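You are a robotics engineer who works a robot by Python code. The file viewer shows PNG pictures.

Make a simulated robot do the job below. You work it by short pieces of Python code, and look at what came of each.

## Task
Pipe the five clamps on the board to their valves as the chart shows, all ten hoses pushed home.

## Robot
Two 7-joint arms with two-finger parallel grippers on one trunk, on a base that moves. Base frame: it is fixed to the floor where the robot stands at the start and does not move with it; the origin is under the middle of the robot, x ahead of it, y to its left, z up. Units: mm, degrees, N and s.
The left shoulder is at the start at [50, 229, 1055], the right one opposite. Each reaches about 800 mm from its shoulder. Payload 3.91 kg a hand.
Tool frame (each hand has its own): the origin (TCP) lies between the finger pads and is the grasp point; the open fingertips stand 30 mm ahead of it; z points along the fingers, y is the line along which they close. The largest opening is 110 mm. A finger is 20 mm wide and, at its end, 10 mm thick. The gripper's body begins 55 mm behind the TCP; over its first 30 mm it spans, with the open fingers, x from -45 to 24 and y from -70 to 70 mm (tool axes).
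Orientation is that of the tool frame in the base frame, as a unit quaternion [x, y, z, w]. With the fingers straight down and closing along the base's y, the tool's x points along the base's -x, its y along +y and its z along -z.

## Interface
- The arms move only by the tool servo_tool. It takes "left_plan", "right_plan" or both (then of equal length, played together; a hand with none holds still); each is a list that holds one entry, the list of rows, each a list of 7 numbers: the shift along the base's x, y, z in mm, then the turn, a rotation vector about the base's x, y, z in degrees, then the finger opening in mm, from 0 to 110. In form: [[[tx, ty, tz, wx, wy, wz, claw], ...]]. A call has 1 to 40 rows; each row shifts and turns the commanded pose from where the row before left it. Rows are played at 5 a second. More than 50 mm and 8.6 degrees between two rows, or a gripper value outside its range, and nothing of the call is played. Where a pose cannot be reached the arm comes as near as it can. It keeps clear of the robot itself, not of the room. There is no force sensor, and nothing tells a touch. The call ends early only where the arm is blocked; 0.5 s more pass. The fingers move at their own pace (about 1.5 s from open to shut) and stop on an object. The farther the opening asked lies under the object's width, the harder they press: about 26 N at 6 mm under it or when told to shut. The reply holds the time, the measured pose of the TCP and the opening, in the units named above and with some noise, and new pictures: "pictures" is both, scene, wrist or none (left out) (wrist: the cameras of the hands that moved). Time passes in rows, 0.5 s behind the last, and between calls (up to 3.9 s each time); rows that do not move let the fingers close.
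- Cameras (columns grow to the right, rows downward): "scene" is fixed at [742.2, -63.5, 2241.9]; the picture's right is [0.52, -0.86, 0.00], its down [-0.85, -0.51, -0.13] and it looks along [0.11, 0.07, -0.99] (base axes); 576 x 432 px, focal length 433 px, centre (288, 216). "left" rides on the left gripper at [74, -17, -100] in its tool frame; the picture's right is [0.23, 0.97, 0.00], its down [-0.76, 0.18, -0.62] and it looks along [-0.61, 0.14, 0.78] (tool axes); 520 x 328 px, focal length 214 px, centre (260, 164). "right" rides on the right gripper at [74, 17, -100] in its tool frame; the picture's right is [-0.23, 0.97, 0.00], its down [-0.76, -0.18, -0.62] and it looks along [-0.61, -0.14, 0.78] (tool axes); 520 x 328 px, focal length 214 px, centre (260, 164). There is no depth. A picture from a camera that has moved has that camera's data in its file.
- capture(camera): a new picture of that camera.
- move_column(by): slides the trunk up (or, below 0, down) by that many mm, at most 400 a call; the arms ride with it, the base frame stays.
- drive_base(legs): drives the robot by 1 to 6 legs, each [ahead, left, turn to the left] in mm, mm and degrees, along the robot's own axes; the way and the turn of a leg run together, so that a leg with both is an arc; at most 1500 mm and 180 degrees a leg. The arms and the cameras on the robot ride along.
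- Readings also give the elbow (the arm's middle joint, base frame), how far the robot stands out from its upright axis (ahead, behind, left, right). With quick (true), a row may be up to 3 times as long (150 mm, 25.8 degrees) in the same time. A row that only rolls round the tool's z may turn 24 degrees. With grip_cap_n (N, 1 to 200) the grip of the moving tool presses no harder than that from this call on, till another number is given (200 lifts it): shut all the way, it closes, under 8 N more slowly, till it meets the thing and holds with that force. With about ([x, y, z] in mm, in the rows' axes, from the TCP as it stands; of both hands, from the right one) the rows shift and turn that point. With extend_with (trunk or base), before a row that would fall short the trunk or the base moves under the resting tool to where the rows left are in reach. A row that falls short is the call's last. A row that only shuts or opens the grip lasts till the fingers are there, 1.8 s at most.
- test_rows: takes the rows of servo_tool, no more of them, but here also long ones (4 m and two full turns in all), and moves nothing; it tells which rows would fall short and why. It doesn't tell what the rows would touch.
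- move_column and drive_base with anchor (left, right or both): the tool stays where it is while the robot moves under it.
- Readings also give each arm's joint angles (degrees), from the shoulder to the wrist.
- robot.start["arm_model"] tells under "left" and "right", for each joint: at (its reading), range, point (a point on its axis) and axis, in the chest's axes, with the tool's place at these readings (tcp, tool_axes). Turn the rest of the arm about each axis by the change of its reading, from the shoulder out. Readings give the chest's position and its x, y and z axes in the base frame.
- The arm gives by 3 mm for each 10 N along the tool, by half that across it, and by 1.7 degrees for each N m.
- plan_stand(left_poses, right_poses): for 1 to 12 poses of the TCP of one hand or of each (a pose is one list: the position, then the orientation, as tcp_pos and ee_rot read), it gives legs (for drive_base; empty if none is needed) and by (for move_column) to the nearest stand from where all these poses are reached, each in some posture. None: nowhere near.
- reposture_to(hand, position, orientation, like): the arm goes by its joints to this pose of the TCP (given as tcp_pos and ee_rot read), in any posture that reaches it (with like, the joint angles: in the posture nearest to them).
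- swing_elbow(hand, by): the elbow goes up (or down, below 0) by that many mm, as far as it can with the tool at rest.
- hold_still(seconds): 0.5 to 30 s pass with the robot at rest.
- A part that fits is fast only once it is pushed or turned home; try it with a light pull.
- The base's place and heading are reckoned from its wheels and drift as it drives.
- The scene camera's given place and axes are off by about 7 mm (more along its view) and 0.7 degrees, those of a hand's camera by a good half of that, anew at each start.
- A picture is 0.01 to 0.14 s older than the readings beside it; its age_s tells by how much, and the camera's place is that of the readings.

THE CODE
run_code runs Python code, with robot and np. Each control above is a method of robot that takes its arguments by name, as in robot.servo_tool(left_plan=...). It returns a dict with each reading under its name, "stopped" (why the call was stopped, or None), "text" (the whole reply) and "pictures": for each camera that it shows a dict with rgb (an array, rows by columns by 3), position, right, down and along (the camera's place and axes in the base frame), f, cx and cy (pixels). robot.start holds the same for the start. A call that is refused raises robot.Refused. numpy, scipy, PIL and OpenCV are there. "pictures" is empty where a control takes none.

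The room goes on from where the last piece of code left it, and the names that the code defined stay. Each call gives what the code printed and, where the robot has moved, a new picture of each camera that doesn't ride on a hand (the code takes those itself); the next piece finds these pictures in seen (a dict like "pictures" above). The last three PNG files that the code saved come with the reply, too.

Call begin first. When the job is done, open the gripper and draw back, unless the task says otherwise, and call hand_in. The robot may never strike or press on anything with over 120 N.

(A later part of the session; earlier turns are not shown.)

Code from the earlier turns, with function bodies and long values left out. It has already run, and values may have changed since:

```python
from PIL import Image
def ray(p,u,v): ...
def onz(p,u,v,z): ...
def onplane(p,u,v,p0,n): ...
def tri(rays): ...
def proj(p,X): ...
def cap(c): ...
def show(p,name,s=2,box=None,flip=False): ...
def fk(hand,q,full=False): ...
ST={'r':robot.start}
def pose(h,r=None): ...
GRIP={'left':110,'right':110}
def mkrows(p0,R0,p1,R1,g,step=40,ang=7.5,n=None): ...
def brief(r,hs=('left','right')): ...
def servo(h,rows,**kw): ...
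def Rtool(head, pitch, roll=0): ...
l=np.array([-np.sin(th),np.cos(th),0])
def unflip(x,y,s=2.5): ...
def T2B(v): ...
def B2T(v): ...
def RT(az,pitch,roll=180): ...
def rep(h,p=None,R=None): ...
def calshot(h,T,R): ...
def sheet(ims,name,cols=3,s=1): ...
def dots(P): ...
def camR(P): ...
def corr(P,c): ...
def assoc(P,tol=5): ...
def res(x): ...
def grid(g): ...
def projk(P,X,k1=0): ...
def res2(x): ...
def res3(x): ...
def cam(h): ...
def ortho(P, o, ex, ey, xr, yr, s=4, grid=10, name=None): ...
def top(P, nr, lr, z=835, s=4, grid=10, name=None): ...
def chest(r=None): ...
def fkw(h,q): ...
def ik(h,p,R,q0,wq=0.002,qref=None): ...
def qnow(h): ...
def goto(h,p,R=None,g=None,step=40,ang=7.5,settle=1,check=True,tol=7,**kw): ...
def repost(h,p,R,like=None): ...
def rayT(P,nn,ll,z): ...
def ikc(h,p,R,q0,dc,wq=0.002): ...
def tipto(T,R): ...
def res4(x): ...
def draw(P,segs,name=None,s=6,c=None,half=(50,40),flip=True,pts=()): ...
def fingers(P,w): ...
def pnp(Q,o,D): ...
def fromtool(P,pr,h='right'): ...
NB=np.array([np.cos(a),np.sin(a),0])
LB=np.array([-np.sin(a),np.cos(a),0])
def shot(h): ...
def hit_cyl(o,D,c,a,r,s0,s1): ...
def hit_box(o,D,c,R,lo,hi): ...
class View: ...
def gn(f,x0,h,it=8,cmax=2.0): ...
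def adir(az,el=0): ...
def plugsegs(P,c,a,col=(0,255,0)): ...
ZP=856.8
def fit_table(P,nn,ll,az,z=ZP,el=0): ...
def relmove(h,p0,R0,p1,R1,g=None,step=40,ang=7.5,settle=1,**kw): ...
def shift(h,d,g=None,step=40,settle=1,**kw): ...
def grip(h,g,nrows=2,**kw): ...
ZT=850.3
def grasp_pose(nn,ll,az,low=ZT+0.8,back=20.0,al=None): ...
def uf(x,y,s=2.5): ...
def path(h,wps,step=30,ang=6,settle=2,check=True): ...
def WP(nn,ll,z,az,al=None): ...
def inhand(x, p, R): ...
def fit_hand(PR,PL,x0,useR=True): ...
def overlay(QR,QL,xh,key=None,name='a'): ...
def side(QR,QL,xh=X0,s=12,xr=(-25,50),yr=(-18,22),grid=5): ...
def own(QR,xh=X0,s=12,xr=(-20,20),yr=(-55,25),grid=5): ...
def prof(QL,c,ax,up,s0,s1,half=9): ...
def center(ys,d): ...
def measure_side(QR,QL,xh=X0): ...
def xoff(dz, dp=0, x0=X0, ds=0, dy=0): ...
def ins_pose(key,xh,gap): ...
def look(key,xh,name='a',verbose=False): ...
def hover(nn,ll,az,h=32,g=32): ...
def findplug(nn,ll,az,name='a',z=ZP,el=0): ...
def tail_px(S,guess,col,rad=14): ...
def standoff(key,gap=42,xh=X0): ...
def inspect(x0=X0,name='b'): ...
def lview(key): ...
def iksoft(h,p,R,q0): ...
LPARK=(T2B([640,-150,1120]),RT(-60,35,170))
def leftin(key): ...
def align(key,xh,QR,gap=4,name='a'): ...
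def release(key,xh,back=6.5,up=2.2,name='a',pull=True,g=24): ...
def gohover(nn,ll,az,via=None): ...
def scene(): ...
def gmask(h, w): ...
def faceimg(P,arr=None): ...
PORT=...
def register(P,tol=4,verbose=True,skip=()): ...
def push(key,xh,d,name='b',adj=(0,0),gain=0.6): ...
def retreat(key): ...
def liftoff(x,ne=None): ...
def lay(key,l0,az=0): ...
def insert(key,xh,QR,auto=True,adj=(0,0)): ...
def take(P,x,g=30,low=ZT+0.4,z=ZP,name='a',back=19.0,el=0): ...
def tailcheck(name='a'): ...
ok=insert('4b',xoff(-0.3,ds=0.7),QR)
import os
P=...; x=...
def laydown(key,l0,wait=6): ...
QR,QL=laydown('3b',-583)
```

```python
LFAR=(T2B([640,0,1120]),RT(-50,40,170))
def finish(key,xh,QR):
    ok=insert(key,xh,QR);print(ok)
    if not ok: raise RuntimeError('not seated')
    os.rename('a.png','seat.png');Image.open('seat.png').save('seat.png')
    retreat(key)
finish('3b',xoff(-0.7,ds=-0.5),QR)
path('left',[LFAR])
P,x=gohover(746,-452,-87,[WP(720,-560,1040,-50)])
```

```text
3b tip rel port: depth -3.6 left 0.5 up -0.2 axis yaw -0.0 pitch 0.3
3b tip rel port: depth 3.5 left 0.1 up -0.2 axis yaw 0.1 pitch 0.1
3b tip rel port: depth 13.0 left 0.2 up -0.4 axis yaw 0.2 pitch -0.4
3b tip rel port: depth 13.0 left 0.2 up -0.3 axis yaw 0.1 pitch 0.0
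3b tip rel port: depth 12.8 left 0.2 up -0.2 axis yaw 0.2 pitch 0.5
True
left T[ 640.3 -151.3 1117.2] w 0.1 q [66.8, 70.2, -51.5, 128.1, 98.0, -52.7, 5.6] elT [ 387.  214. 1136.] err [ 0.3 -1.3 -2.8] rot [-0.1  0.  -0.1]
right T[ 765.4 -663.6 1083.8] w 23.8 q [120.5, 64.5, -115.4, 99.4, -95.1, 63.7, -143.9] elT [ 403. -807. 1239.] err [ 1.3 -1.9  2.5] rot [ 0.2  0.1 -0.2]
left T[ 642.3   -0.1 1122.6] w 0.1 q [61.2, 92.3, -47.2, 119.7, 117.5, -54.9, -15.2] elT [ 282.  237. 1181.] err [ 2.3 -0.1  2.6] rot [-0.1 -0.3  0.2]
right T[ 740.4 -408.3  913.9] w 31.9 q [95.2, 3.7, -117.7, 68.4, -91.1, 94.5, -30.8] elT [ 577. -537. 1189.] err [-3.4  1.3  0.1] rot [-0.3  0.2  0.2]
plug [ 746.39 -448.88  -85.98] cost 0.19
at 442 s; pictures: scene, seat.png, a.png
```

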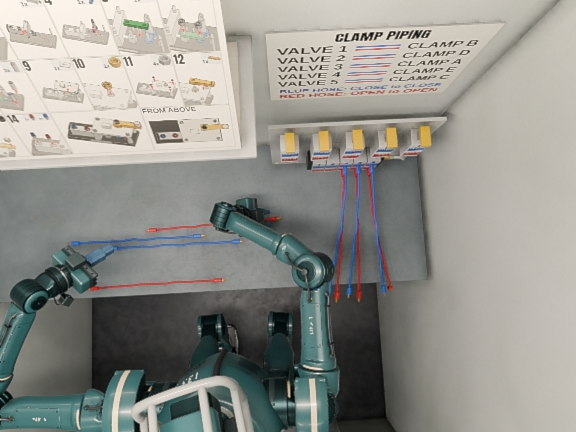

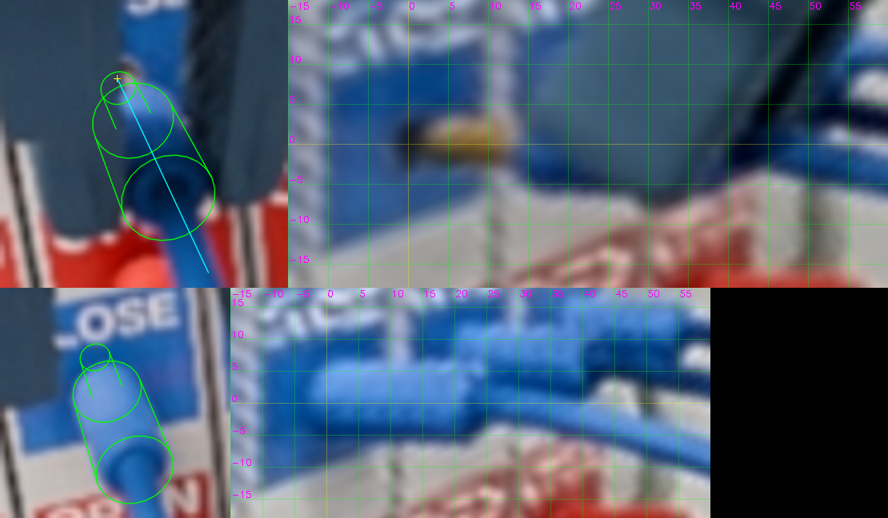

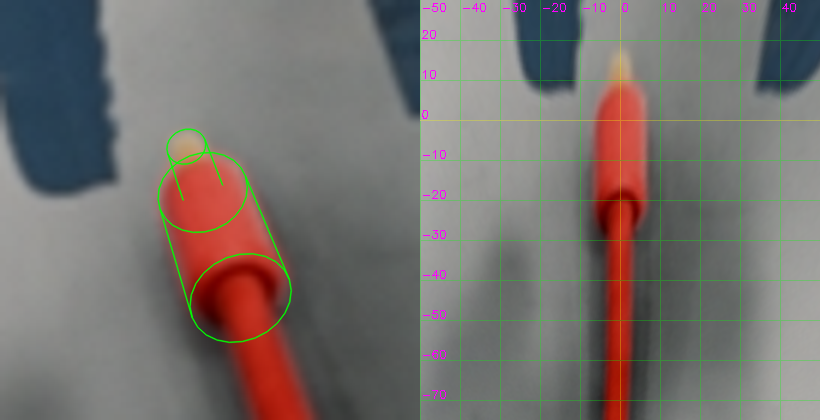

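```python
take(P,x,name='a');liftoff(x,745)
QR,QL=laydown('2r',-540)
```

```text
refit [ 746.68 -448.52  -86.11] 0.23
at grasp err [0.3  0.45 0.16]
width 11.5
right T[ 731.7 -540.9 1294.2] w 11.5 q [142.0, 24.4, -118.6, 88.4, -93.3, 104.0, -79.2] elT [ 453. -649. 1396.] err [-0.4  0.1 -0.1] rot [-0.5 -0.2 -0.3]
right T[ 605.5 -565.7 1296.8] w 11.5 q [152.3, 60.8, -102.9, 120.5, -81.2, 93.6, -116.1] elT [ 350. -795. 1323.] err [ 0.3  1.5 -0.5] rot [0.1 0.1 0.3]
right T[ 573.2 -541.2 1290.8] w 11.5 q [152.7, 61.5, -99.1, 124.2, -74.5, 93.0, -118.3] elT [ 346. -797. 1324.] err [-2.6 -1.2 -0.2] rot [-0.1  0.3  0. ]
right T[ 798.9 -622.   948.2] w 11.5 q [104.7, 53.7, -122.4, 94.3, -108.5, 45.2, -129.5] elT [ 458. -772. 1216.] err [ 0.2  0.5 -0.6] rot [-0.  -0.3 -0.3]
left T[ 638.2 -152.  1118. ] w 0.1 q [63.5, 69.4, -48.2, 128.7, 96.6, -54.0, 6.4] elT [ 391.  211. 1132.] err [-1.8 -2.  -2. ] rot [ 0.2  0.3 -0.2]
left T[ 787.4 -452.8  984.2] w 0.1 q [64.0, 6.7, -66.7, 70.0, 79.6, -40.8, -14.3] elT [ 553.  -59. 1047.] err [ 2.4  3.9 -1.7] rot [-0.2 -0.3  0.2]
reg left 5 [ 0.37 -0.37 -0.15] [0.07 0.02 0.03] med px 0.14
reg right 2 [ 0.35  0.6  -0.46] [0.02 0.01 0.03] med px 0.03
side (stem, hose): ((5.100000000000014, 2.2), (-2.4999999999999596, 6.6000000000000005))
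at 470 s; pictures: scene, a.png, b.png
```

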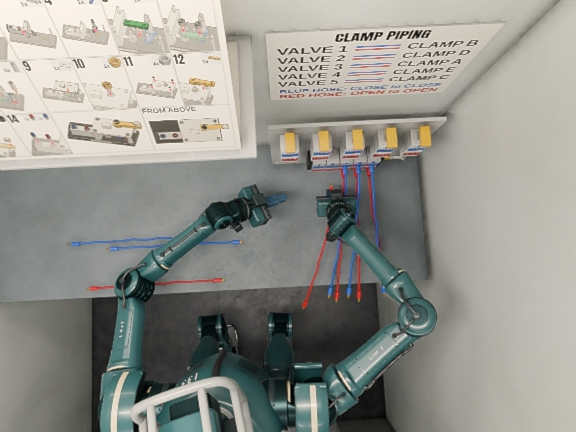

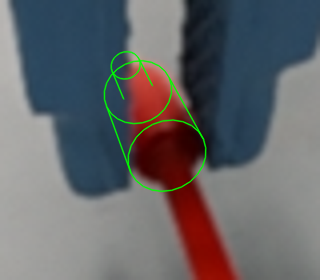

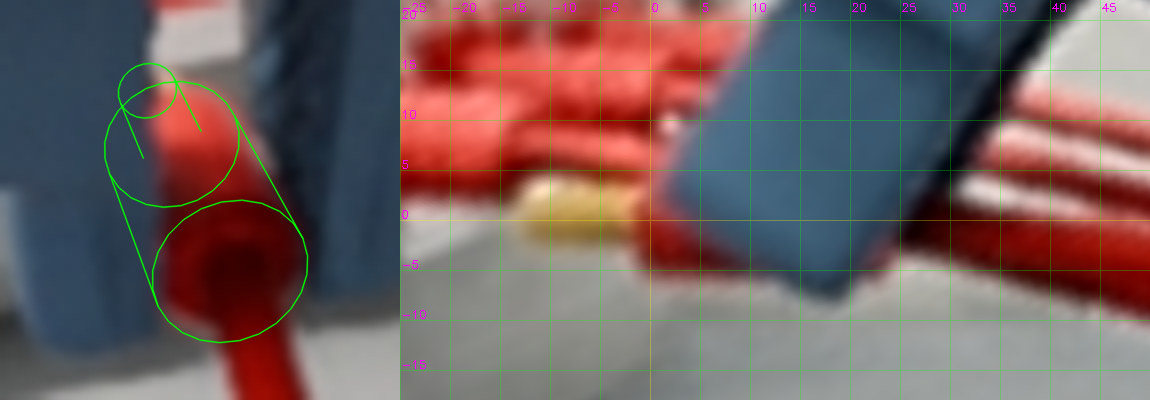

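```python
finish('2r',xoff(-0.2,ds=0),QR)
path('left',[LFAR])
P,x=gohover(677,-330,-90,[WP(690,-500,1020,-55)])
```

```text
2r tip rel port: depth -3.1 left 0.4 up 0.7 axis yaw 0.3 pitch 0.1
2r tip rel port: depth 3.6 left 0.2 up -0.0 axis yaw 0.3 pitch -0.0
2r tip rel port: depth 13.6 left 0.2 up -0.3 axis yaw 0.3 pitch -0.5
2r tip rel port: depth 13.5 left 0.2 up -0.2 axis yaw 0.3 pitch -0.1
2r tip rel port: depth 13.6 left 0.2 up -0.2 axis yaw 0.3 pitch 0.3
True
left T[ 638.6 -153.  1122.8] w 0.1 q [63.3, 69.2, -47.8, 128.5, 96.9, -54.0, 6.0] elT [ 393.  208. 1135.] err [-1.4 -3.   2.8] rot [-0.2  0.1 -0.4]
right T[ 764.5 -619.4 1063.1] w 23.7 q [119.0, 60.2, -118.2, 103.8, -99.8, 60.1, -134.0] elT [ 420. -792. 1251.] err [ 0.4  2.3 -2.3] rot [ 0.1 -0.4  0.2]
left T[ 641.3    2.6 1121.1] w 0.1 q [56.1, 93.9, -44.0, 120.3, 118.1, -53.1, -16.4] elT [ 278.  238. 1192.] err [1.3 2.6 1.1] rot [0.1 0.  0.4]
right T[ 676.1 -290.7  917.7] w 31.8 q [94.5, -13.0, -117.1, 62.8, -82.2, 97.7, -18.2] elT [ 565. -448. 1187.] err [-0.9 -3.1  3.9] rot [0.2 0.2 0.1]
plug [ 675.04 -325.38  -90.03] cost 0.2
at 489 s; pictures: scene, seat.png, a.png
```

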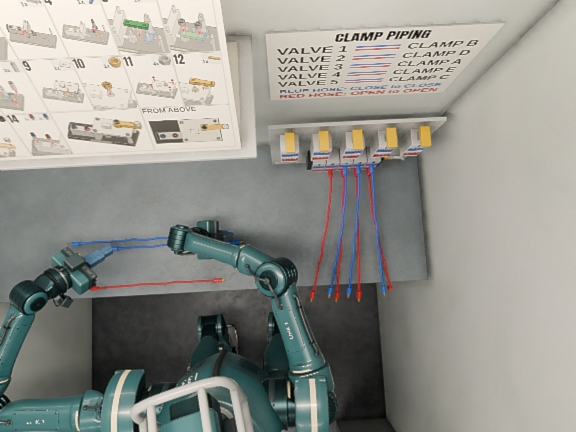

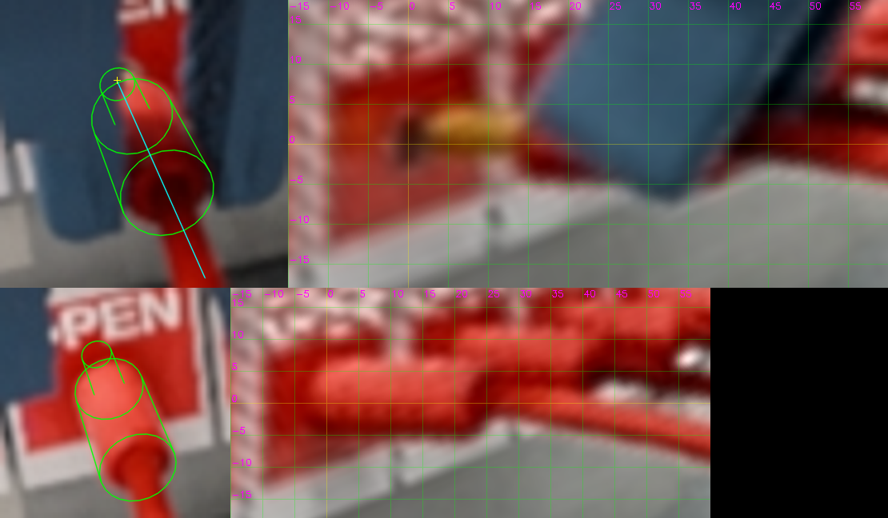

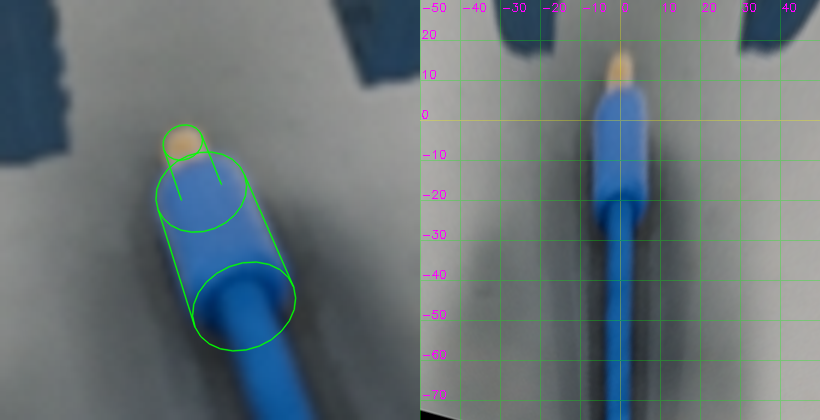

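```python
take(P,x,name='a');liftoff(x,665)
QR,QL=laydown('2b',-492)
```

```text
refit [ 674.87 -326.38  -90.29] 0.19
at grasp err [ 1.69 -0.33 -0.49]
width 11.6
right T[ 652.6 -539.8 1294.5] w 11.6 q [152.0, 28.3, -119.9, 103.6, -84.3, 107.8, -69.4] elT [ 409. -663. 1419.] err [-0.3  0.6  0.2] rot [-0.  -0.4 -0. ]
right T[ 606.8 -567.9 1295.5] w 11.6 q [151.3, 61.1, -102.3, 120.5, -82.0, 94.0, -116.5] elT [ 349. -793. 1320.] err [ 1.6 -0.7 -1.8] rot [-0.3  0.3  0.2]
right T[ 575.2 -493.2 1292.6] w 11.6 q [150.4, 53.2, -96.3, 123.9, -74.2, 91.1, -110.0] elT [ 368. -770. 1350.] err [-0.5 -1.2  1.6] rot [ 0.1 -0.1 -0. ]
right T[ 797.9 -622.5  989.4] w 11.6 q [109.0, 55.2, -120.8, 95.5, -103.6, 49.4, -133.7] elT [ 453. -779. 1226.] err [-0.9  0.  -1.4] rot [ 0.4 -0.1  0.1]
left T[ 641.8 -148.4 1119.4] w 0.1 q [61.2, 69.7, -47.1, 128.3, 96.7, -53.5, 4.8] elT [ 388.  210. 1136.] err [ 1.8  1.6 -0.6] rot [ 0.   0.2 -0.4]
left T[ 780.9 -458.8 1025.4] w 0.1 q [66.2, 6.3, -64.5, 73.0, 76.7, -44.4, -8.6] elT [ 560.  -56. 1063.] err [-4.1 -2.1 -2.5] rot [-0.3  0.1  0.4]
reg left 9 [1.   0.77 0.54] [ 0.1  -0.07  0.05] med px 0.2
reg right 3 [-0.34 -0.25 -0.58] [-0.01  0.02 -0.  ] med px 0.18
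side (stem, hose): ((0.3000000000000306, 5.800000000000001), (-2.2999999999999603, 10.200000000000001))
at 518 s; pictures: scene, a.png, b.png
```

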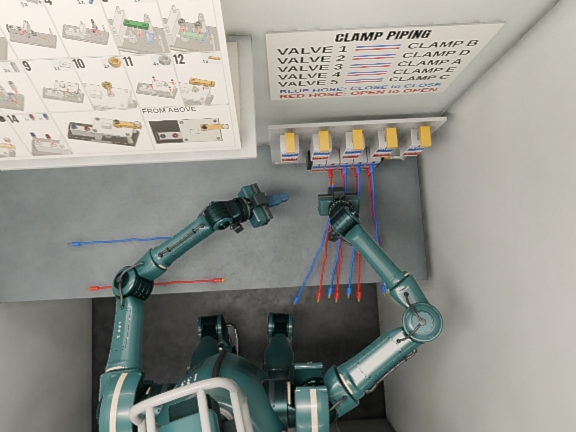

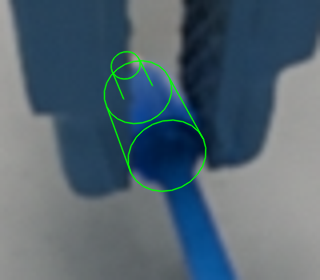

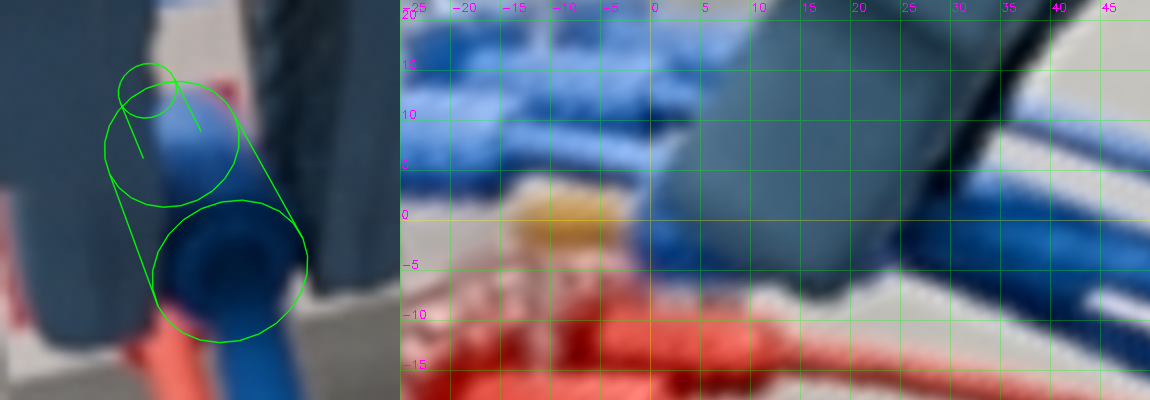

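```python
finish('2b',xoff(-0.6,ds=0),QR)
LFAR2=(T2B([640,110,1120]),RT(-40,45,170))
path('left',[LFAR2])
p,R=grasp_pose(560,-266,-89)
path('right',[WP(640,-480,1020,-55),(p+[0,0,70]+adir(-89)*20,R),(p+[0,0,30],R)],step=40,ang=8)
P,x=findplug(560,-266,-89)
```

```text
2b tip rel port: depth -3.2 left 0.6 up -0.2 axis yaw 0.1 pitch 0.3
2b tip rel port: depth 3.6 left 0.4 up 0.1 axis yaw -0.0 pitch -0.1
2b tip rel port: depth 13.3 left 0.4 up -0.3 axis yaw -0.0 pitch -0.6
2b tip rel port: depth 13.4 left 0.3 up -0.3 axis yaw -0.0 pitch -0.3
2b tip rel port: depth 13.3 left 0.3 up -0.2 axis yaw 0.1 pitch 0.1
True
left T[ 643.3 -152.9 1121.9] w 0.1 q [59.8, 67.2, -43.6, 128.0, 95.3, -56.4, 6.3] elT [ 395.  205. 1119.] err [ 3.3 -2.9  1.9] rot [ 0.3  0.  -0.4]
right T[ 762.7 -620.2 1081.9] w 23.5 q [119.3, 60.9, -115.0, 103.7, -98.5, 63.5, -135.4] elT [ 416. -795. 1249.] err [-1.4  1.4  0.6] rot [-0.  -0.4  0.2]
left T[ 639.7  111.5 1118.4] w 0.1 q [51.9, 103.0, -43.9, 108.9, 125.5, -56.9, -26.4] elT [ 243.  234. 1218.] err [-0.3  1.5 -1.6] rot [-0.2 -0.3 -0.2]
right T[ 560.4 -237.8  910.6] w 23.5 q [93.9, -19.2, -113.9, 77.6, -79.1, 98.2, 2.3] elT [ 558. -415. 1191.] err [ 0.9  0.8 -1.2] rot [ 0.1 -0.1  0.2]
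plug [ 557.34 -263.36  -89.03] cost 0.3
at 537 s; pictures: scene, seat.png, a.png
```

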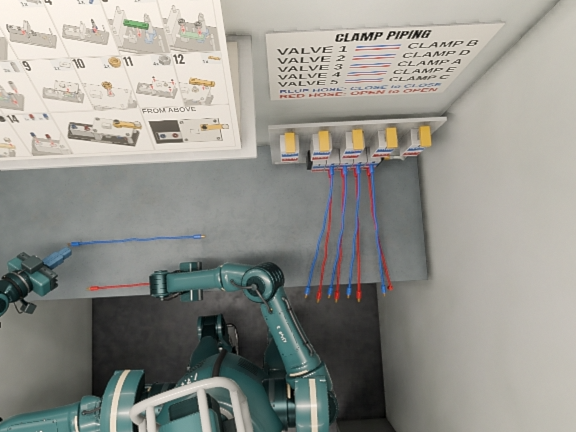

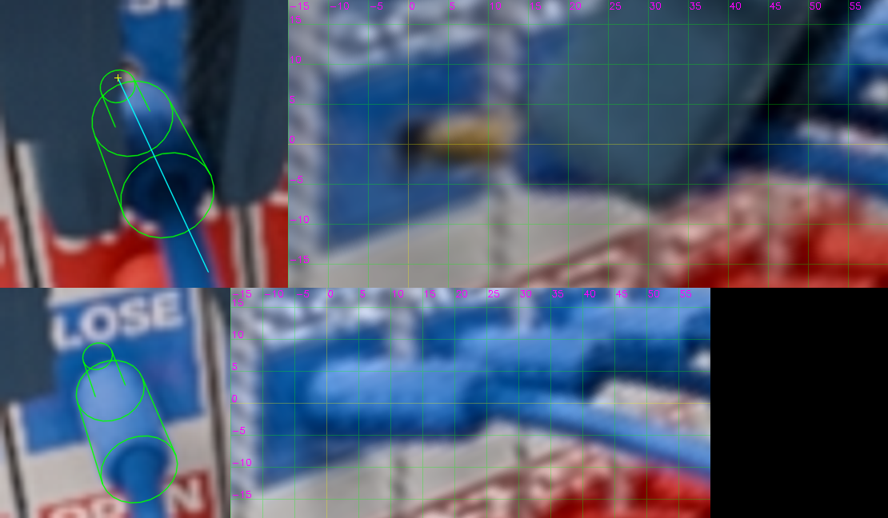

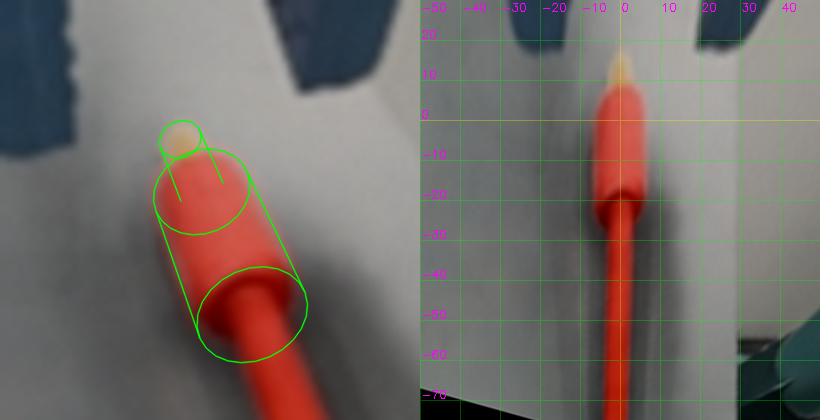

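```python
def liftoff2(x,ne):
    nn,ll,az=x
    path('right',[WP(nn*0.5+ne*0.5,min(ll-50,-330),1000,az*0.9,54),WP(ne,-420,1130,az*0.75,45),WP(ne+10,-490,1275,az*0.55,40)],step=20)
take(P,x,name='a');liftoff2(x,620)
QR,QL=laydown('1r',-445)
```

```text
refit [ 557.09 -265.89  -89.29] 0.27
at grasp err [-0.12  0.45  1.19]
width 11.8
right T[ 616.8 -473.2 1295.1] w 11.8 q [156.0, 22.3, -115.2, 108.7, -76.8, 104.6, -66.8] elT [ 393. -637. 1441.] err [ 1.9 -0.6  0.8] rot [-0.6  0.1 -0.2]
right T[ 605.5 -566.3 1296.5] w 11.8 q [153.0, 60.8, -103.8, 120.5, -81.2, 93.3, -115.6] elT [ 347. -795. 1324.] err [ 0.4  0.9 -0.8] rot [ 0.3  0.2 -0.4]
right T[ 575.1 -444.  1290.4] w 11.8 q [151.4, 43.8, -97.2, 122.0, -73.1, 87.9, -103.6] elT [ 382. -732. 1382.] err [-0.6  1.  -0.6] rot [-0.  -0.3  0.5]
right T[ 797.3 -582.6  947.7] w 11.8 q [105.7, 48.8, -123.7, 96.0, -109.7, 46.2, -122.7] elT [ 476. -759. 1221.] err [-1.  -0.  -1.1] rot [0.4 0.3 0.2]
left T[ 641.1 -150.2 1124.5] w 0.1 q [57.8, 67.4, -41.6, 128.7, 94.5, -56.7, 6.6] elT [ 392.  206. 1121.] err [ 1.1 -0.2  4.5] rot [ 0.3 -0.3  0.1]
left T[ 783.2 -414.5  983.3] w 0.1 q [59.5, 11.6, -61.4, 75.2, 79.0, -44.5, -17.3] elT [ 543.  -33. 1035.] err [-1.8  2.2 -2.6] rot [-0.3 -0.1 -0.1]
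reg left 3 [ 0.86 -0.21 -0.12] [0.12 0.   0.07] med px 0.17
few patches right
side (stem, hose): ((5.800000000000011, 2.4000000000000004), (-3.7999999999999545, 4.800000000000001))
at 567 s; pictures: scene, a.png, b.png
```

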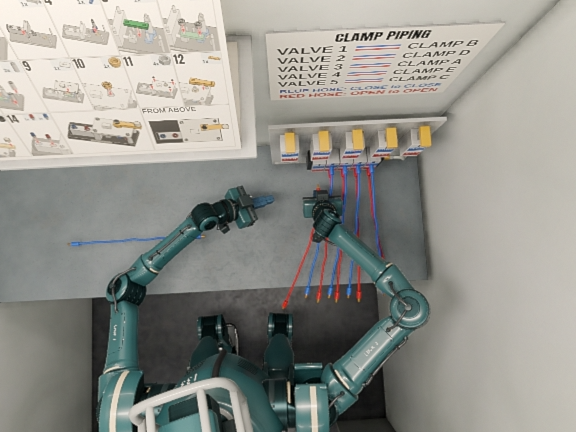

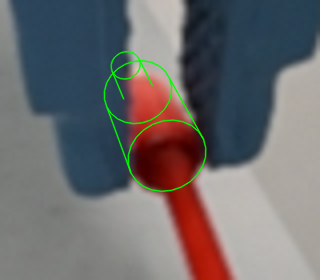

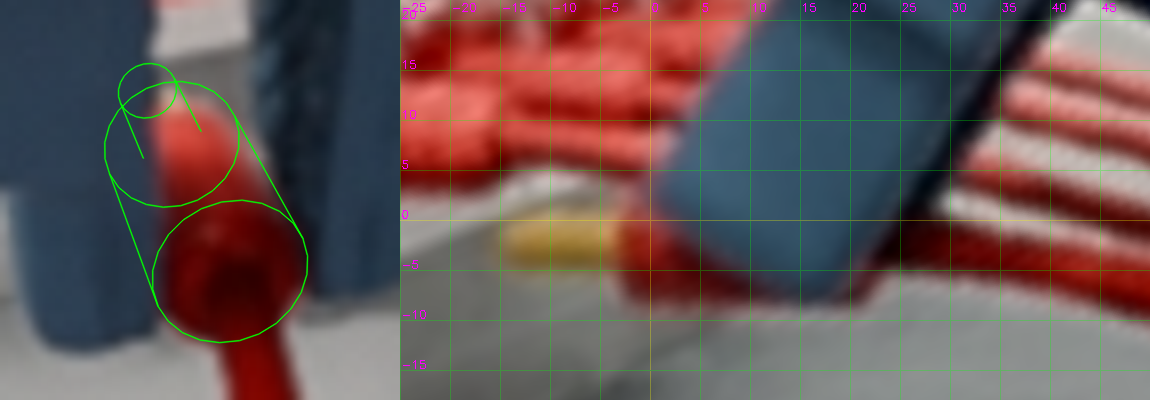

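```python
xh=xoff(-2.2,ds=0.5)
p,R=ins_pose('1r',xh,4)
relmove('right',QR['tp'],QR['tR'],p,R,step=12,settle=2)
QR,QL,d=look('1r',xh,'a',verbose=True);show(QR,'b',3,box=(110,60,400,230),flip=True)
```

```text
reg left 3 [0.13 0.81 0.07] [-0.12 -0.04 -0.01] med px 0.15
reg right 3 [ 0.46  1.42 -0.75] [0.05 0.01 0.02] med px 0.14
1r tip rel port: depth -2.8 left 1.5 up 0.9 axis yaw 0.1 pitch 0.2
at 568 s; pictures: scene, a.png, b.png
```

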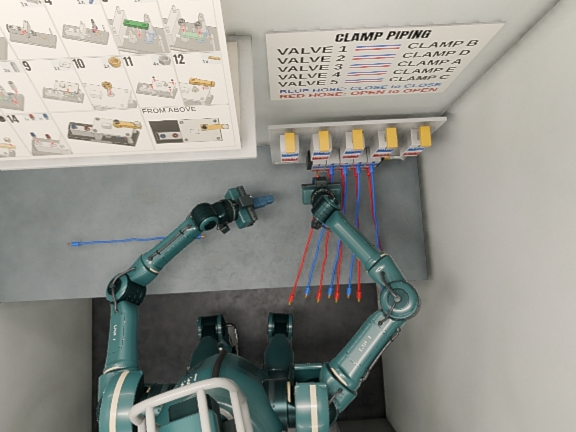

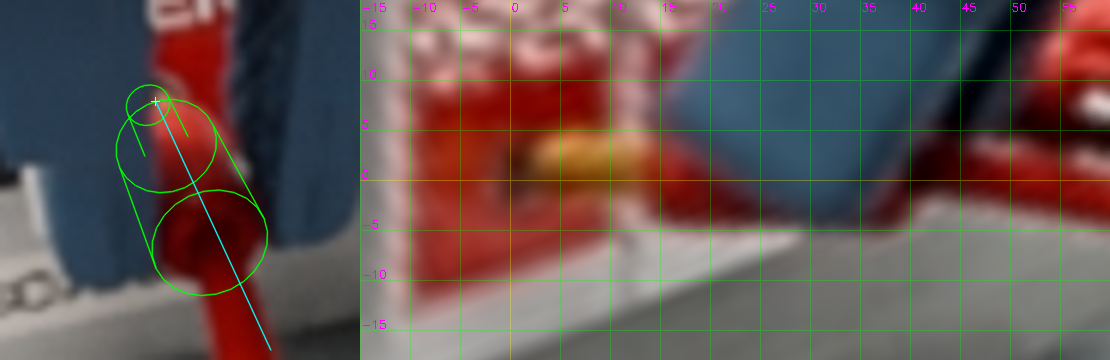

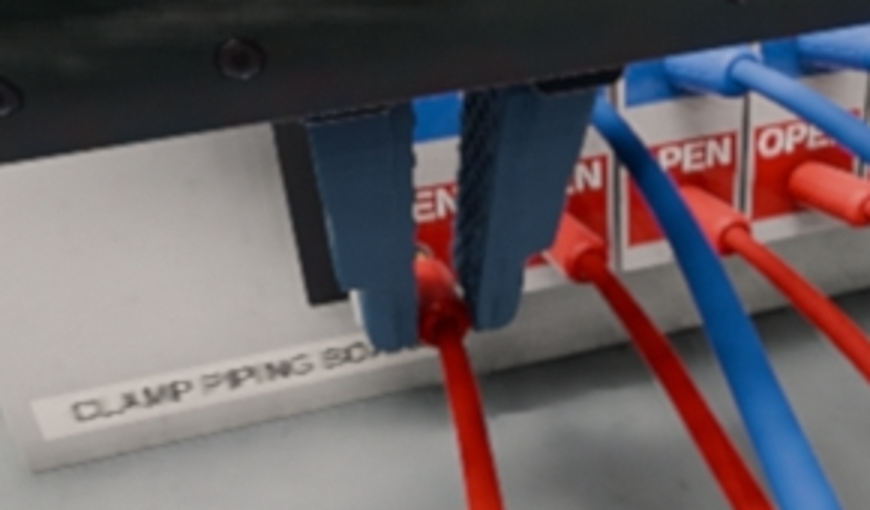

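```python
finish('1r',xoff(-1.9,ds=0.5),QR)
```

```text
1r tip rel port: depth -3.6 left -0.4 up 0.2 axis yaw 0.2 pitch 0.2
few patches left
1r tip rel port: depth 3.0 left 0.4 up 0.4 axis yaw 0.3 pitch -0.0
few patches left
1r tip rel port: depth 13.5 left 0.4 up -0.1 axis yaw 0.3 pitch -0.5
few patches left
1r tip rel port: depth 13.6 left 0.2 up -0.1 axis yaw 0.2 pitch -0.1
few patches left
1r tip rel port: depth 13.3 left 0.3 up 0.5 axis yaw 0.3 pitch 0.5
few patches left
True
left T[ 637.8 -153.3 1119.2] w 0.1 q [54.8, 66.8, -39.3, 129.4, 93.3, -57.2, 6.9] elT [ 393.  205. 1118.] err [-2.2 -3.3 -0.8] rot [ 0.2 -0.1 -0.2]
right T[ 762.  -581.4 1064.7] w 23.7 q [118.6, 55.2, -117.2, 105.5, -100.5, 61.8, -127.3] elT [ 439. -777. 1260.] err [-2.1  0.3 -0.7] rot [-0.1  0.1  0.1]
at 580 s; pictures: scene, seat.png
```

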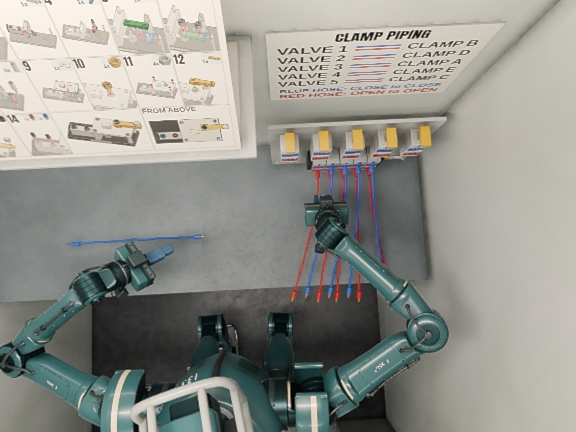

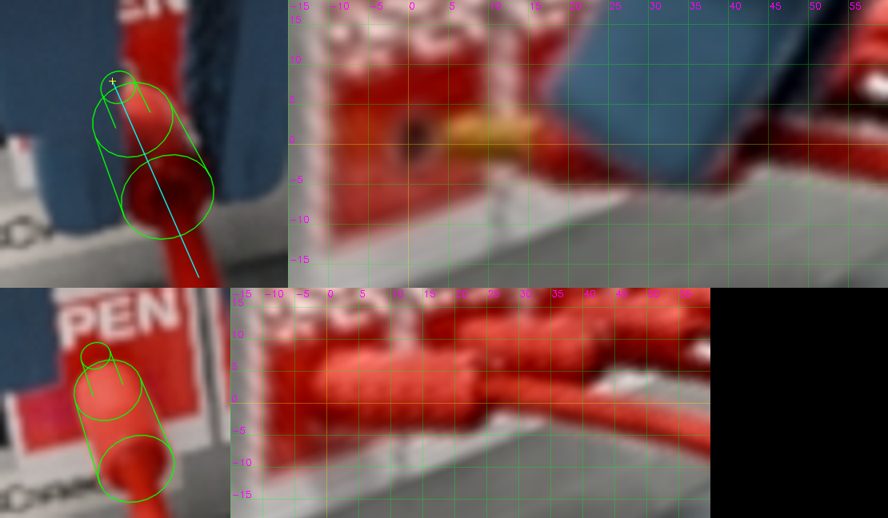

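```python
GRIP['left']=34
p,R=grasp_pose(701,-203,-89,al=65)
path('left',[(p+[0,0,110],R),(p+[0,0,30],R)],step=35)
P=shot('left');x,c,v=fit_table(P,701,-203,-89);print(x,c)
c_,a_=T2B([x[0],x[1],ZP]),adir(x[2]);draw(P,plugsegs(P,c_,a_),'a',5,half=(45,35));
```

```text
left T[ 701.5 -177.2  914.3] w 33.9 q [57.5, 40.5, -60.9, 96.1, 82.8, -79.5, -40.9] elT [ 487.  112. 1051.] err [0.9 2.2 1.8] rot [-0.   0.   0.4]
[ 696.18 -202.02  -89.19] 0.3016228855294525
at 583 s; pictures: scene, a.png
```

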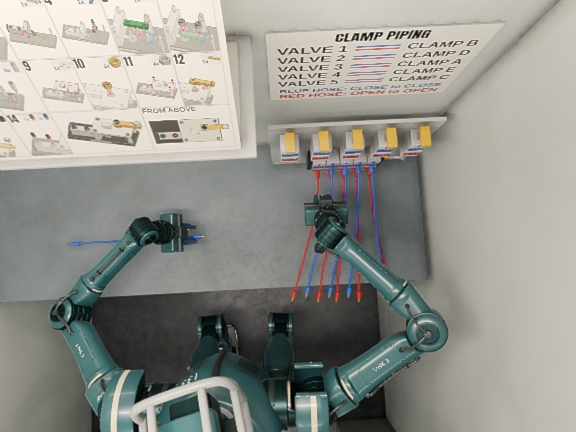

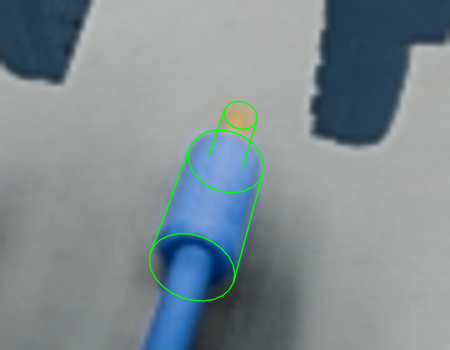

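```python
p,R=grasp_pose(*x,low=ZT+1.3,al=65,back=19)
relmove('left',P['tp'],P['tR'],p,R,step=8)
grip('left',0,2);print(ST['r']['left_width'])
shift('left',[0,0,8],step=8,settle=0);shift('left',-l*190,step=15);shift('left',[0,0,-8],step=4)
grip('left',34,2);shift('left',[0,0,70],step=20)
GRIP['left']=0
path('left',[LPARK,LFAR],step=45)
P,x=gohover(x[0],x[1]-190,x[2],[WP(700,-520,1030,-50)])
```

```text
11.5
left T[ 638.9   -0.5 1118.5] w 0.0 q [31.3, 98.0, -22.5, 120.7, 123.1, -48.6, -20.3] elT [ 271.  235. 1217.] err [-1.1 -0.5 -1.5] rot [ 0.1 -0.2 -0.2]
right T[ 695.2 -349.2  913.4] w 32.2 q [95.9, -3.5, -118.6, 70.7, -85.3, 95.1, -20.2] elT [ 578. -501. 1197.] err [-0.4  0.4 -0.4] rot [ 0. -0. -0.]
plug [ 695.18 -390.89  -89.57] cost 0.18
at 598 s; pictures: scene, a.png
```

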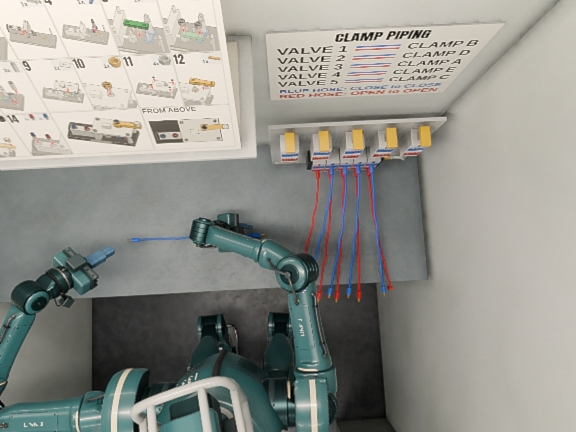

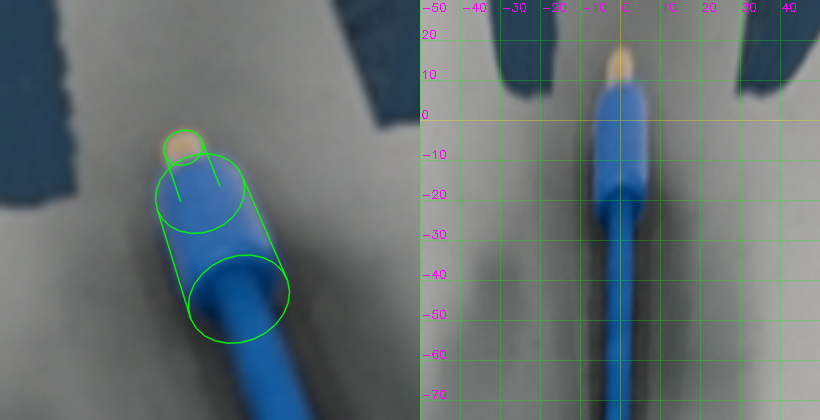

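```python
take(P,x,name='a',low=ZT+0.1);liftoff2(x,690)
QR,QL=laydown('1b',-402)
```

```text
refit [ 696.04 -391.81  -89.56] 0.24
at grasp err [ 0.32  1.41 -0.5 ]
width 11.4
right T[ 684.  -470.3 1295.7] w 11.4 q [147.7, 19.2, -115.9, 96.4, -85.1, 103.0, -73.2] elT [ 432. -616. 1423.] err [-1.   2.3  1.4] rot [-0.4 -0.4  0.1]
right T[ 605.9 -568.1 1296.8] w 11.4 q [153.3, 60.8, -104.3, 119.8, -81.1, 93.1, -116.7] elT [ 344. -797. 1323.] err [ 0.8 -0.9 -0.5] rot [ 0.3  0.3 -0. ]
right T[ 575.5 -403.8 1292.1] w 11.4 q [151.7, 35.6, -97.3, 118.9, -72.4, 86.0, -99.1] elT [ 392. -697. 1404.] err [-0.2 -1.8  1.1] rot [-0.2 -0.5  0.3]
right T[ 797.8 -581.5  990.3] w 11.4 q [111.7, 48.9, -124.3, 97.2, -104.7, 49.6, -124.8] elT [ 469. -756. 1246.] err [-0.5  1.1 -0.5] rot [-0.1  0.2 -0.5]
left T[ 641.6 -147.2 1118.4] w 0.0 q [49.6, 62.5, -30.0, 128.1, 92.6, -63.6, 6.9] elT [ 404.  197. 1084.] err [ 1.6  2.8 -1.6] rot [-0.  -0.   0.2]
left T[ 783.2 -417.  1030.4] w 0.0 q [61.1, 9.0, -53.4, 77.6, 73.9, -53.8, -12.6] elT [ 549.  -45. 1032.] err [-1.8 -0.4  2.5] rot [ 0.   0.2 -0.1]
reg left 5 [ 0.85  0.94 -0.32] [ 0.18 -0.05  0.06] med px 0.12
reg right 3 [ 0.37  0.9  -0.83] [ 0.16 -0.01  0.05] med px 0.21
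side (stem, hose): ((0.6000000000000293, 7.2), (0.9000000000000284, 2.2))
at 629 s; pictures: scene, a.png, b.png
```

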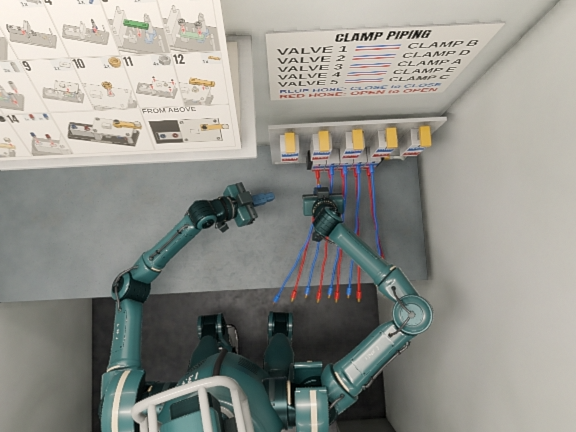

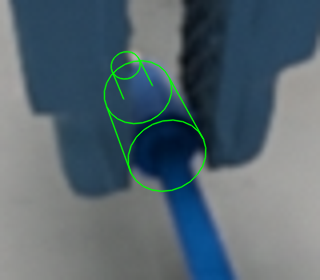

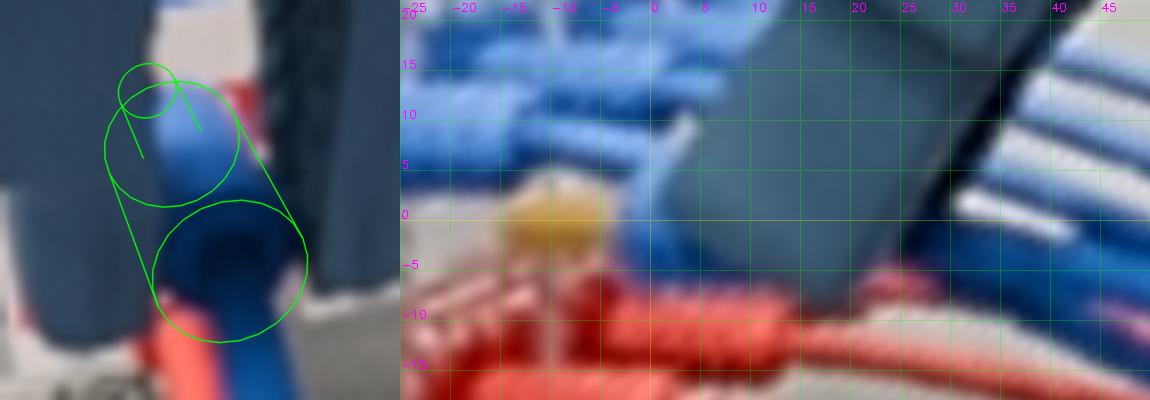

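```python
finish('1b',xoff(-0.2,ds=1.2),QR)
path('right',[WP(740,-640,1200,-20)])
path('left',[(T2B([540,-330,985]),RT(-85,42,172))])
PL=shot('left');show(PL,'b',2.5,flip=True)
S=scene();top(S,(440,700),(-860,-340),853,2.6,20,'a');
```

```text
1b tip rel port: depth -3.0 left 0.2 up -0.3 axis yaw 0.2 pitch 0.2
1b tip rel port: depth 2.3 left 0.3 up -0.3 axis yaw 0.3 pitch -0.1
few patches left
1b tip rel port: depth 12.8 left 0.2 up -0.5 axis yaw 0.2 pitch -0.4
few patches left
1b tip rel port: depth 12.7 left 0.2 up -0.2 axis yaw 0.3 pitch -0.1
few patches left
1b tip rel port: depth 12.6 left -0.0 up 0.5 axis yaw 0.4 pitch 0.3
few patches left
True
left T[ 640.  -150.2 1121.8] w 0.0 q [49.4, 62.1, -29.3, 128.3, 92.8, -64.2, 6.7] elT [ 400.  194. 1085.] err [ 0.  -0.2  1.8] rot [ 0.1  0.  -0.1]
right T[ 764.7 -581.2 1085. ] w 23.2 q [123.1, 54.1, -119.4, 104.5, -97.1, 62.1, -128.2] elT [ 436. -775. 1268.] err [0.6 0.5 3.7] rot [ 0.1 -0.2 -0.3]
right T[ 725.1 -632.7 1224.9] w 23.2 q [140.5, 54.3, -116.6, 98.7, -87.5, 85.1, -121.4] elT [ 398. -772. 1317.] err [ 0.1  1.9 -0.5] rot [ 0.2  0.  -0.2]
left T[ 538.8 -330.7  983.7] w 0.0 q [45.7, 33.5, -58.3, 131.7, 65.7, -66.7, 5.2] elT [473.  81. 992.] err [-1.2 -0.7 -1.3] rot [-0.4 -0.3 -0.2]
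at 646 s; pictures: scene, seat.png, b.png, a.png
```

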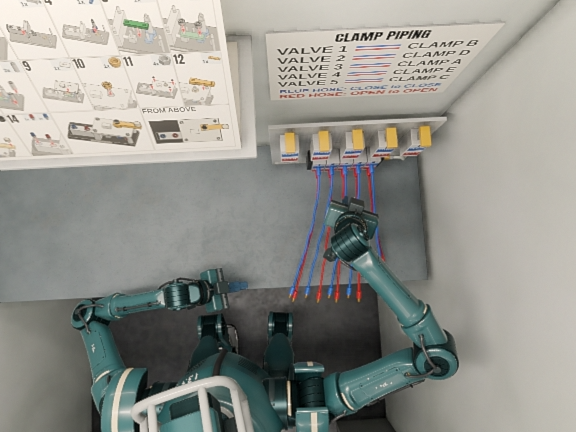

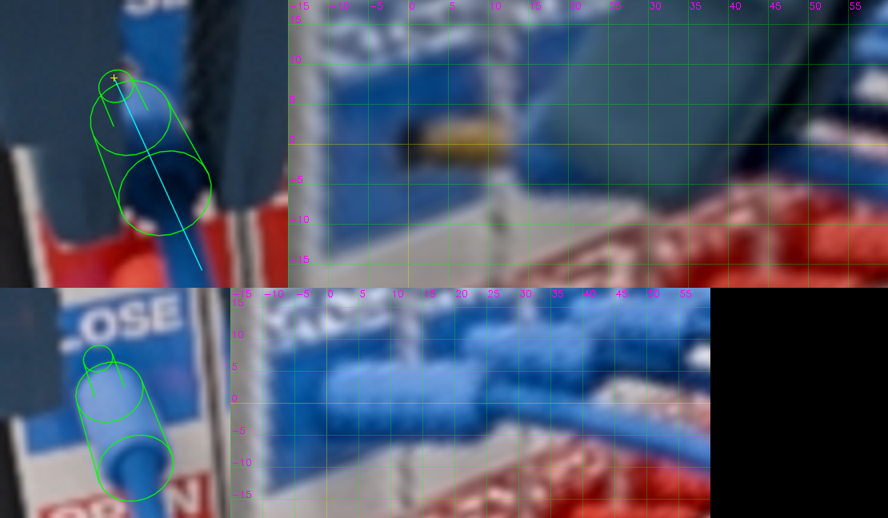

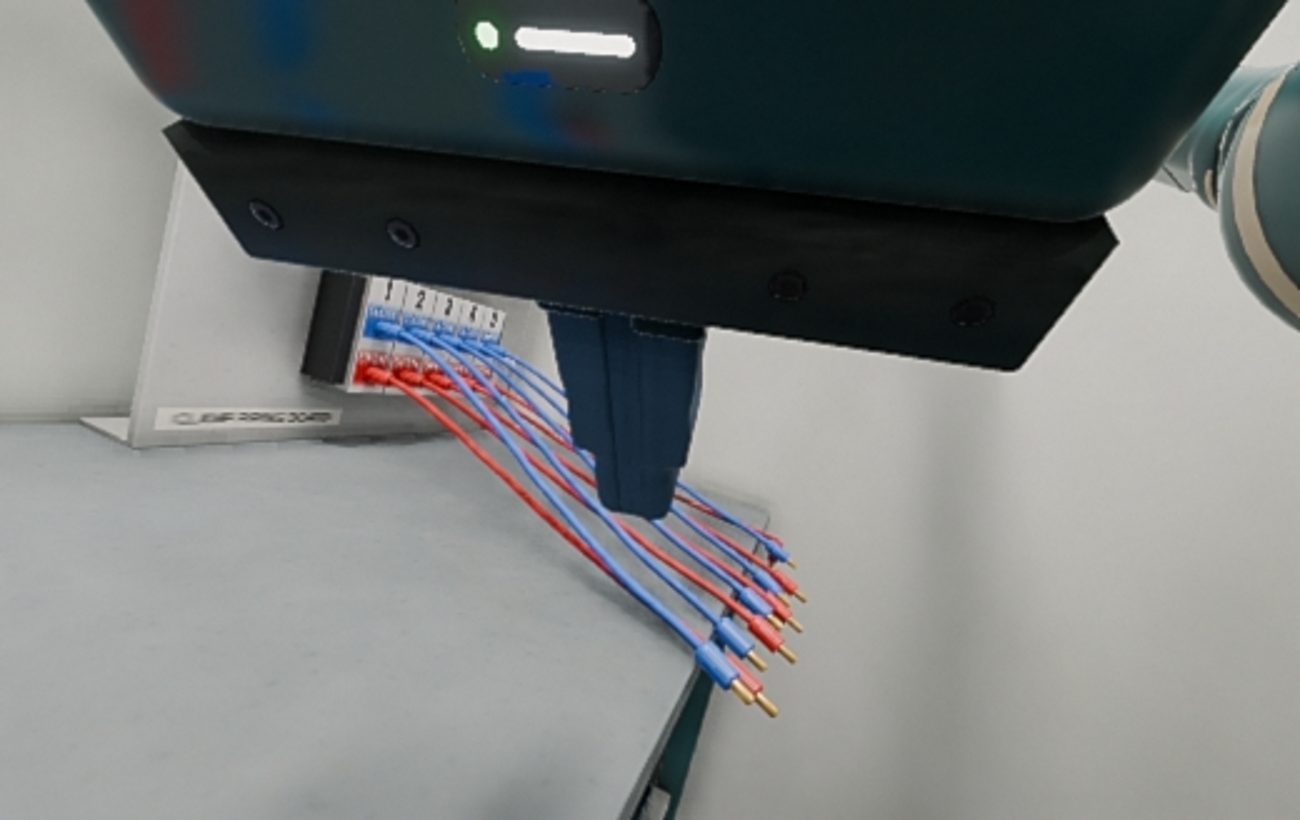

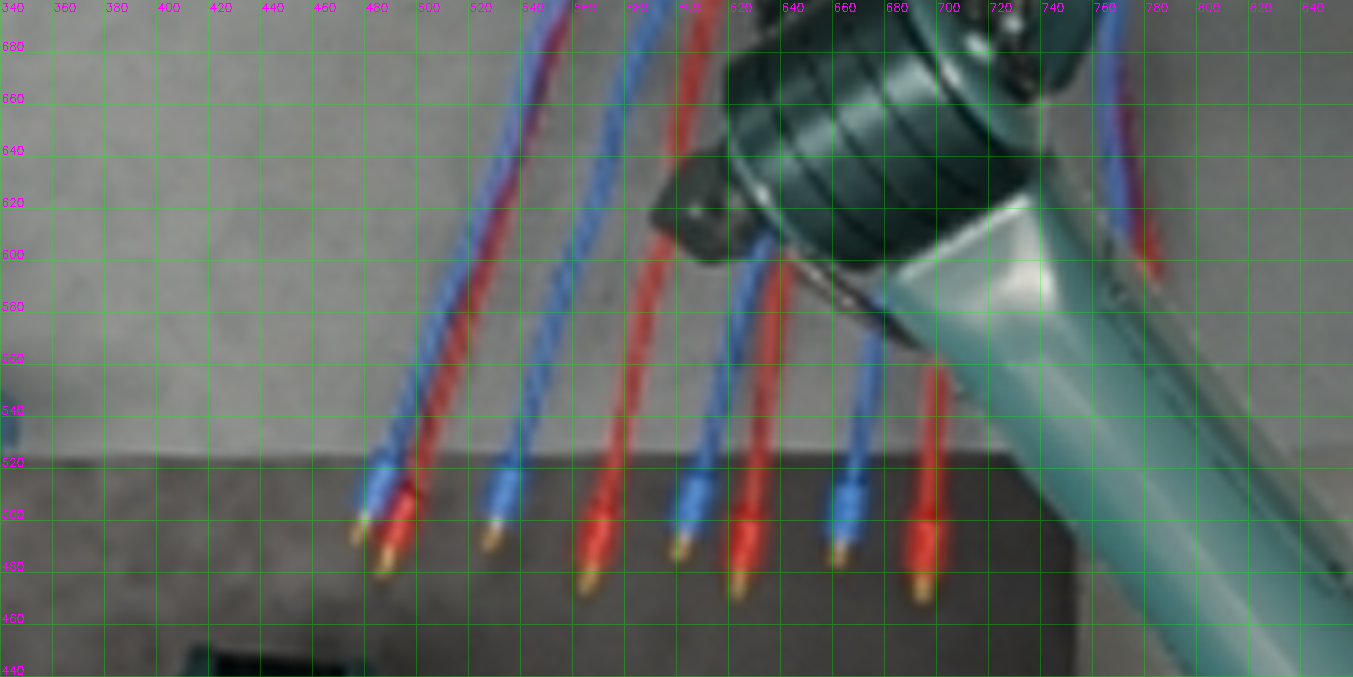

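```python
path('left',[LPARK],step=45)
GRIP['right']=110
path('right',[WP(800,-655,1075,-5,80)])
ST['r']=robot.hold_still(seconds=0.5)
P=register(shot('right'))
i1=ortho(P,PORT['3b'],-LB,NB,(-105,105),(-50,12),6,5);i2=ortho(P,PORT['3r'],-LB,NB,(-105,105),(-50,12),6,5)
Image.fromarray(np.vstack([i1,i2])).save('a.png')
GRIP['right']=26
path('right',[WP(720,-650,1100,-5,60)])
for be in (58,50,45):
    R=RT(0,90-be,0);p=T2B([511,-796,836])-R@np.array([0,0,24.])
    for q0 in ([60,60,-60,120,-90,60,20],[60,60,-60,120,90,-60,-160],[20,80,-90,130,0,-60,-60],[90,90,-130,130,-160,-60,90]):
        q,e=iksoft('right',p,R,np.array(q0,float));print(be,q.round(0),round(e,1),B2T(fkw('right',q)[2][3]).round(0))
```

```text
left T[ 638.2 -150.4 1121.6] w 0.0 q [49.8, 61.7, -29.3, 128.6, 92.5, -65.0, 7.7] elT [ 405.  194. 1082.] err [-1.8 -0.4  1.6] rot [ 0.4  0.2 -0.1]
right T[ 796.9 -656.2 1104.8] w 109.7 q [119.0, 44.4, -117.2, 69.1, -73.1, 82.7, -155.3] elT [ 477. -739. 1273.] err [ 2.1 -1.7  0.3] rot [ 0.  -0.1  0.2]
reg right 15 [ 0.63  0.33 -1.12] [0.11 0.43 0.03] med px 0.14
right T[ 702.1 -648.8 1126.1] w 25.5 q [134.2, 68.4, -119.4, 111.2, -92.6, 74.7, -134.0] elT [ 367. -815. 1253.] err [-2.9 -0.1  0.1] rot [-0.1  0.  -0.1]
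58 [ 14. 107. -88. 118. -78. -44. -16.] 0.0 [ 250. -834. 1237.]
58 [  7. 107. -83. 118. -77. -46. -15.] 0.0 [ 260. -834. 1240.]
58 [  3. 107. -80. 118. -77. -47. -15.] 0.0 [ 266. -834. 1241.]
58 [ 22. 107. -95. 118. -79. -41. -17.] 0.0 [ 238. -834. 1233.]
50 [  97.  127. -135.  120. -124.    9.    9.] 0.0 [  93. -785. 1134.]
50 [ 18. 110. -87. 120. -72. -31. -20.] 0.0 [ 240. -829. 1252.]
50 [  9. 110. -80. 120. -72. -34. -18.] 0.0 [ 256. -829. 1258.]
50 [ 23. 110. -90. 120. -72. -29. -21.] 0.0 [ 232. -829. 1249.]
45 [  90.  123. -129.  121. -128.   13.   18.] 0.0 [ 110. -798. 1155.]
45 [  71.  116. -120.  121.   -6.   -8.  -97.] 0.0 [ 147. -816. 1199.]
45 [ 16. 112. -82. 121. -65. -24. -24.] 0.0 [ 242. -826. 1262.]
45 [  89.  122. -129.  121. -131.   12.   22.] 0.0 [ 114. -800. 1160.]
at 651 s; pictures: scene, a.png
```

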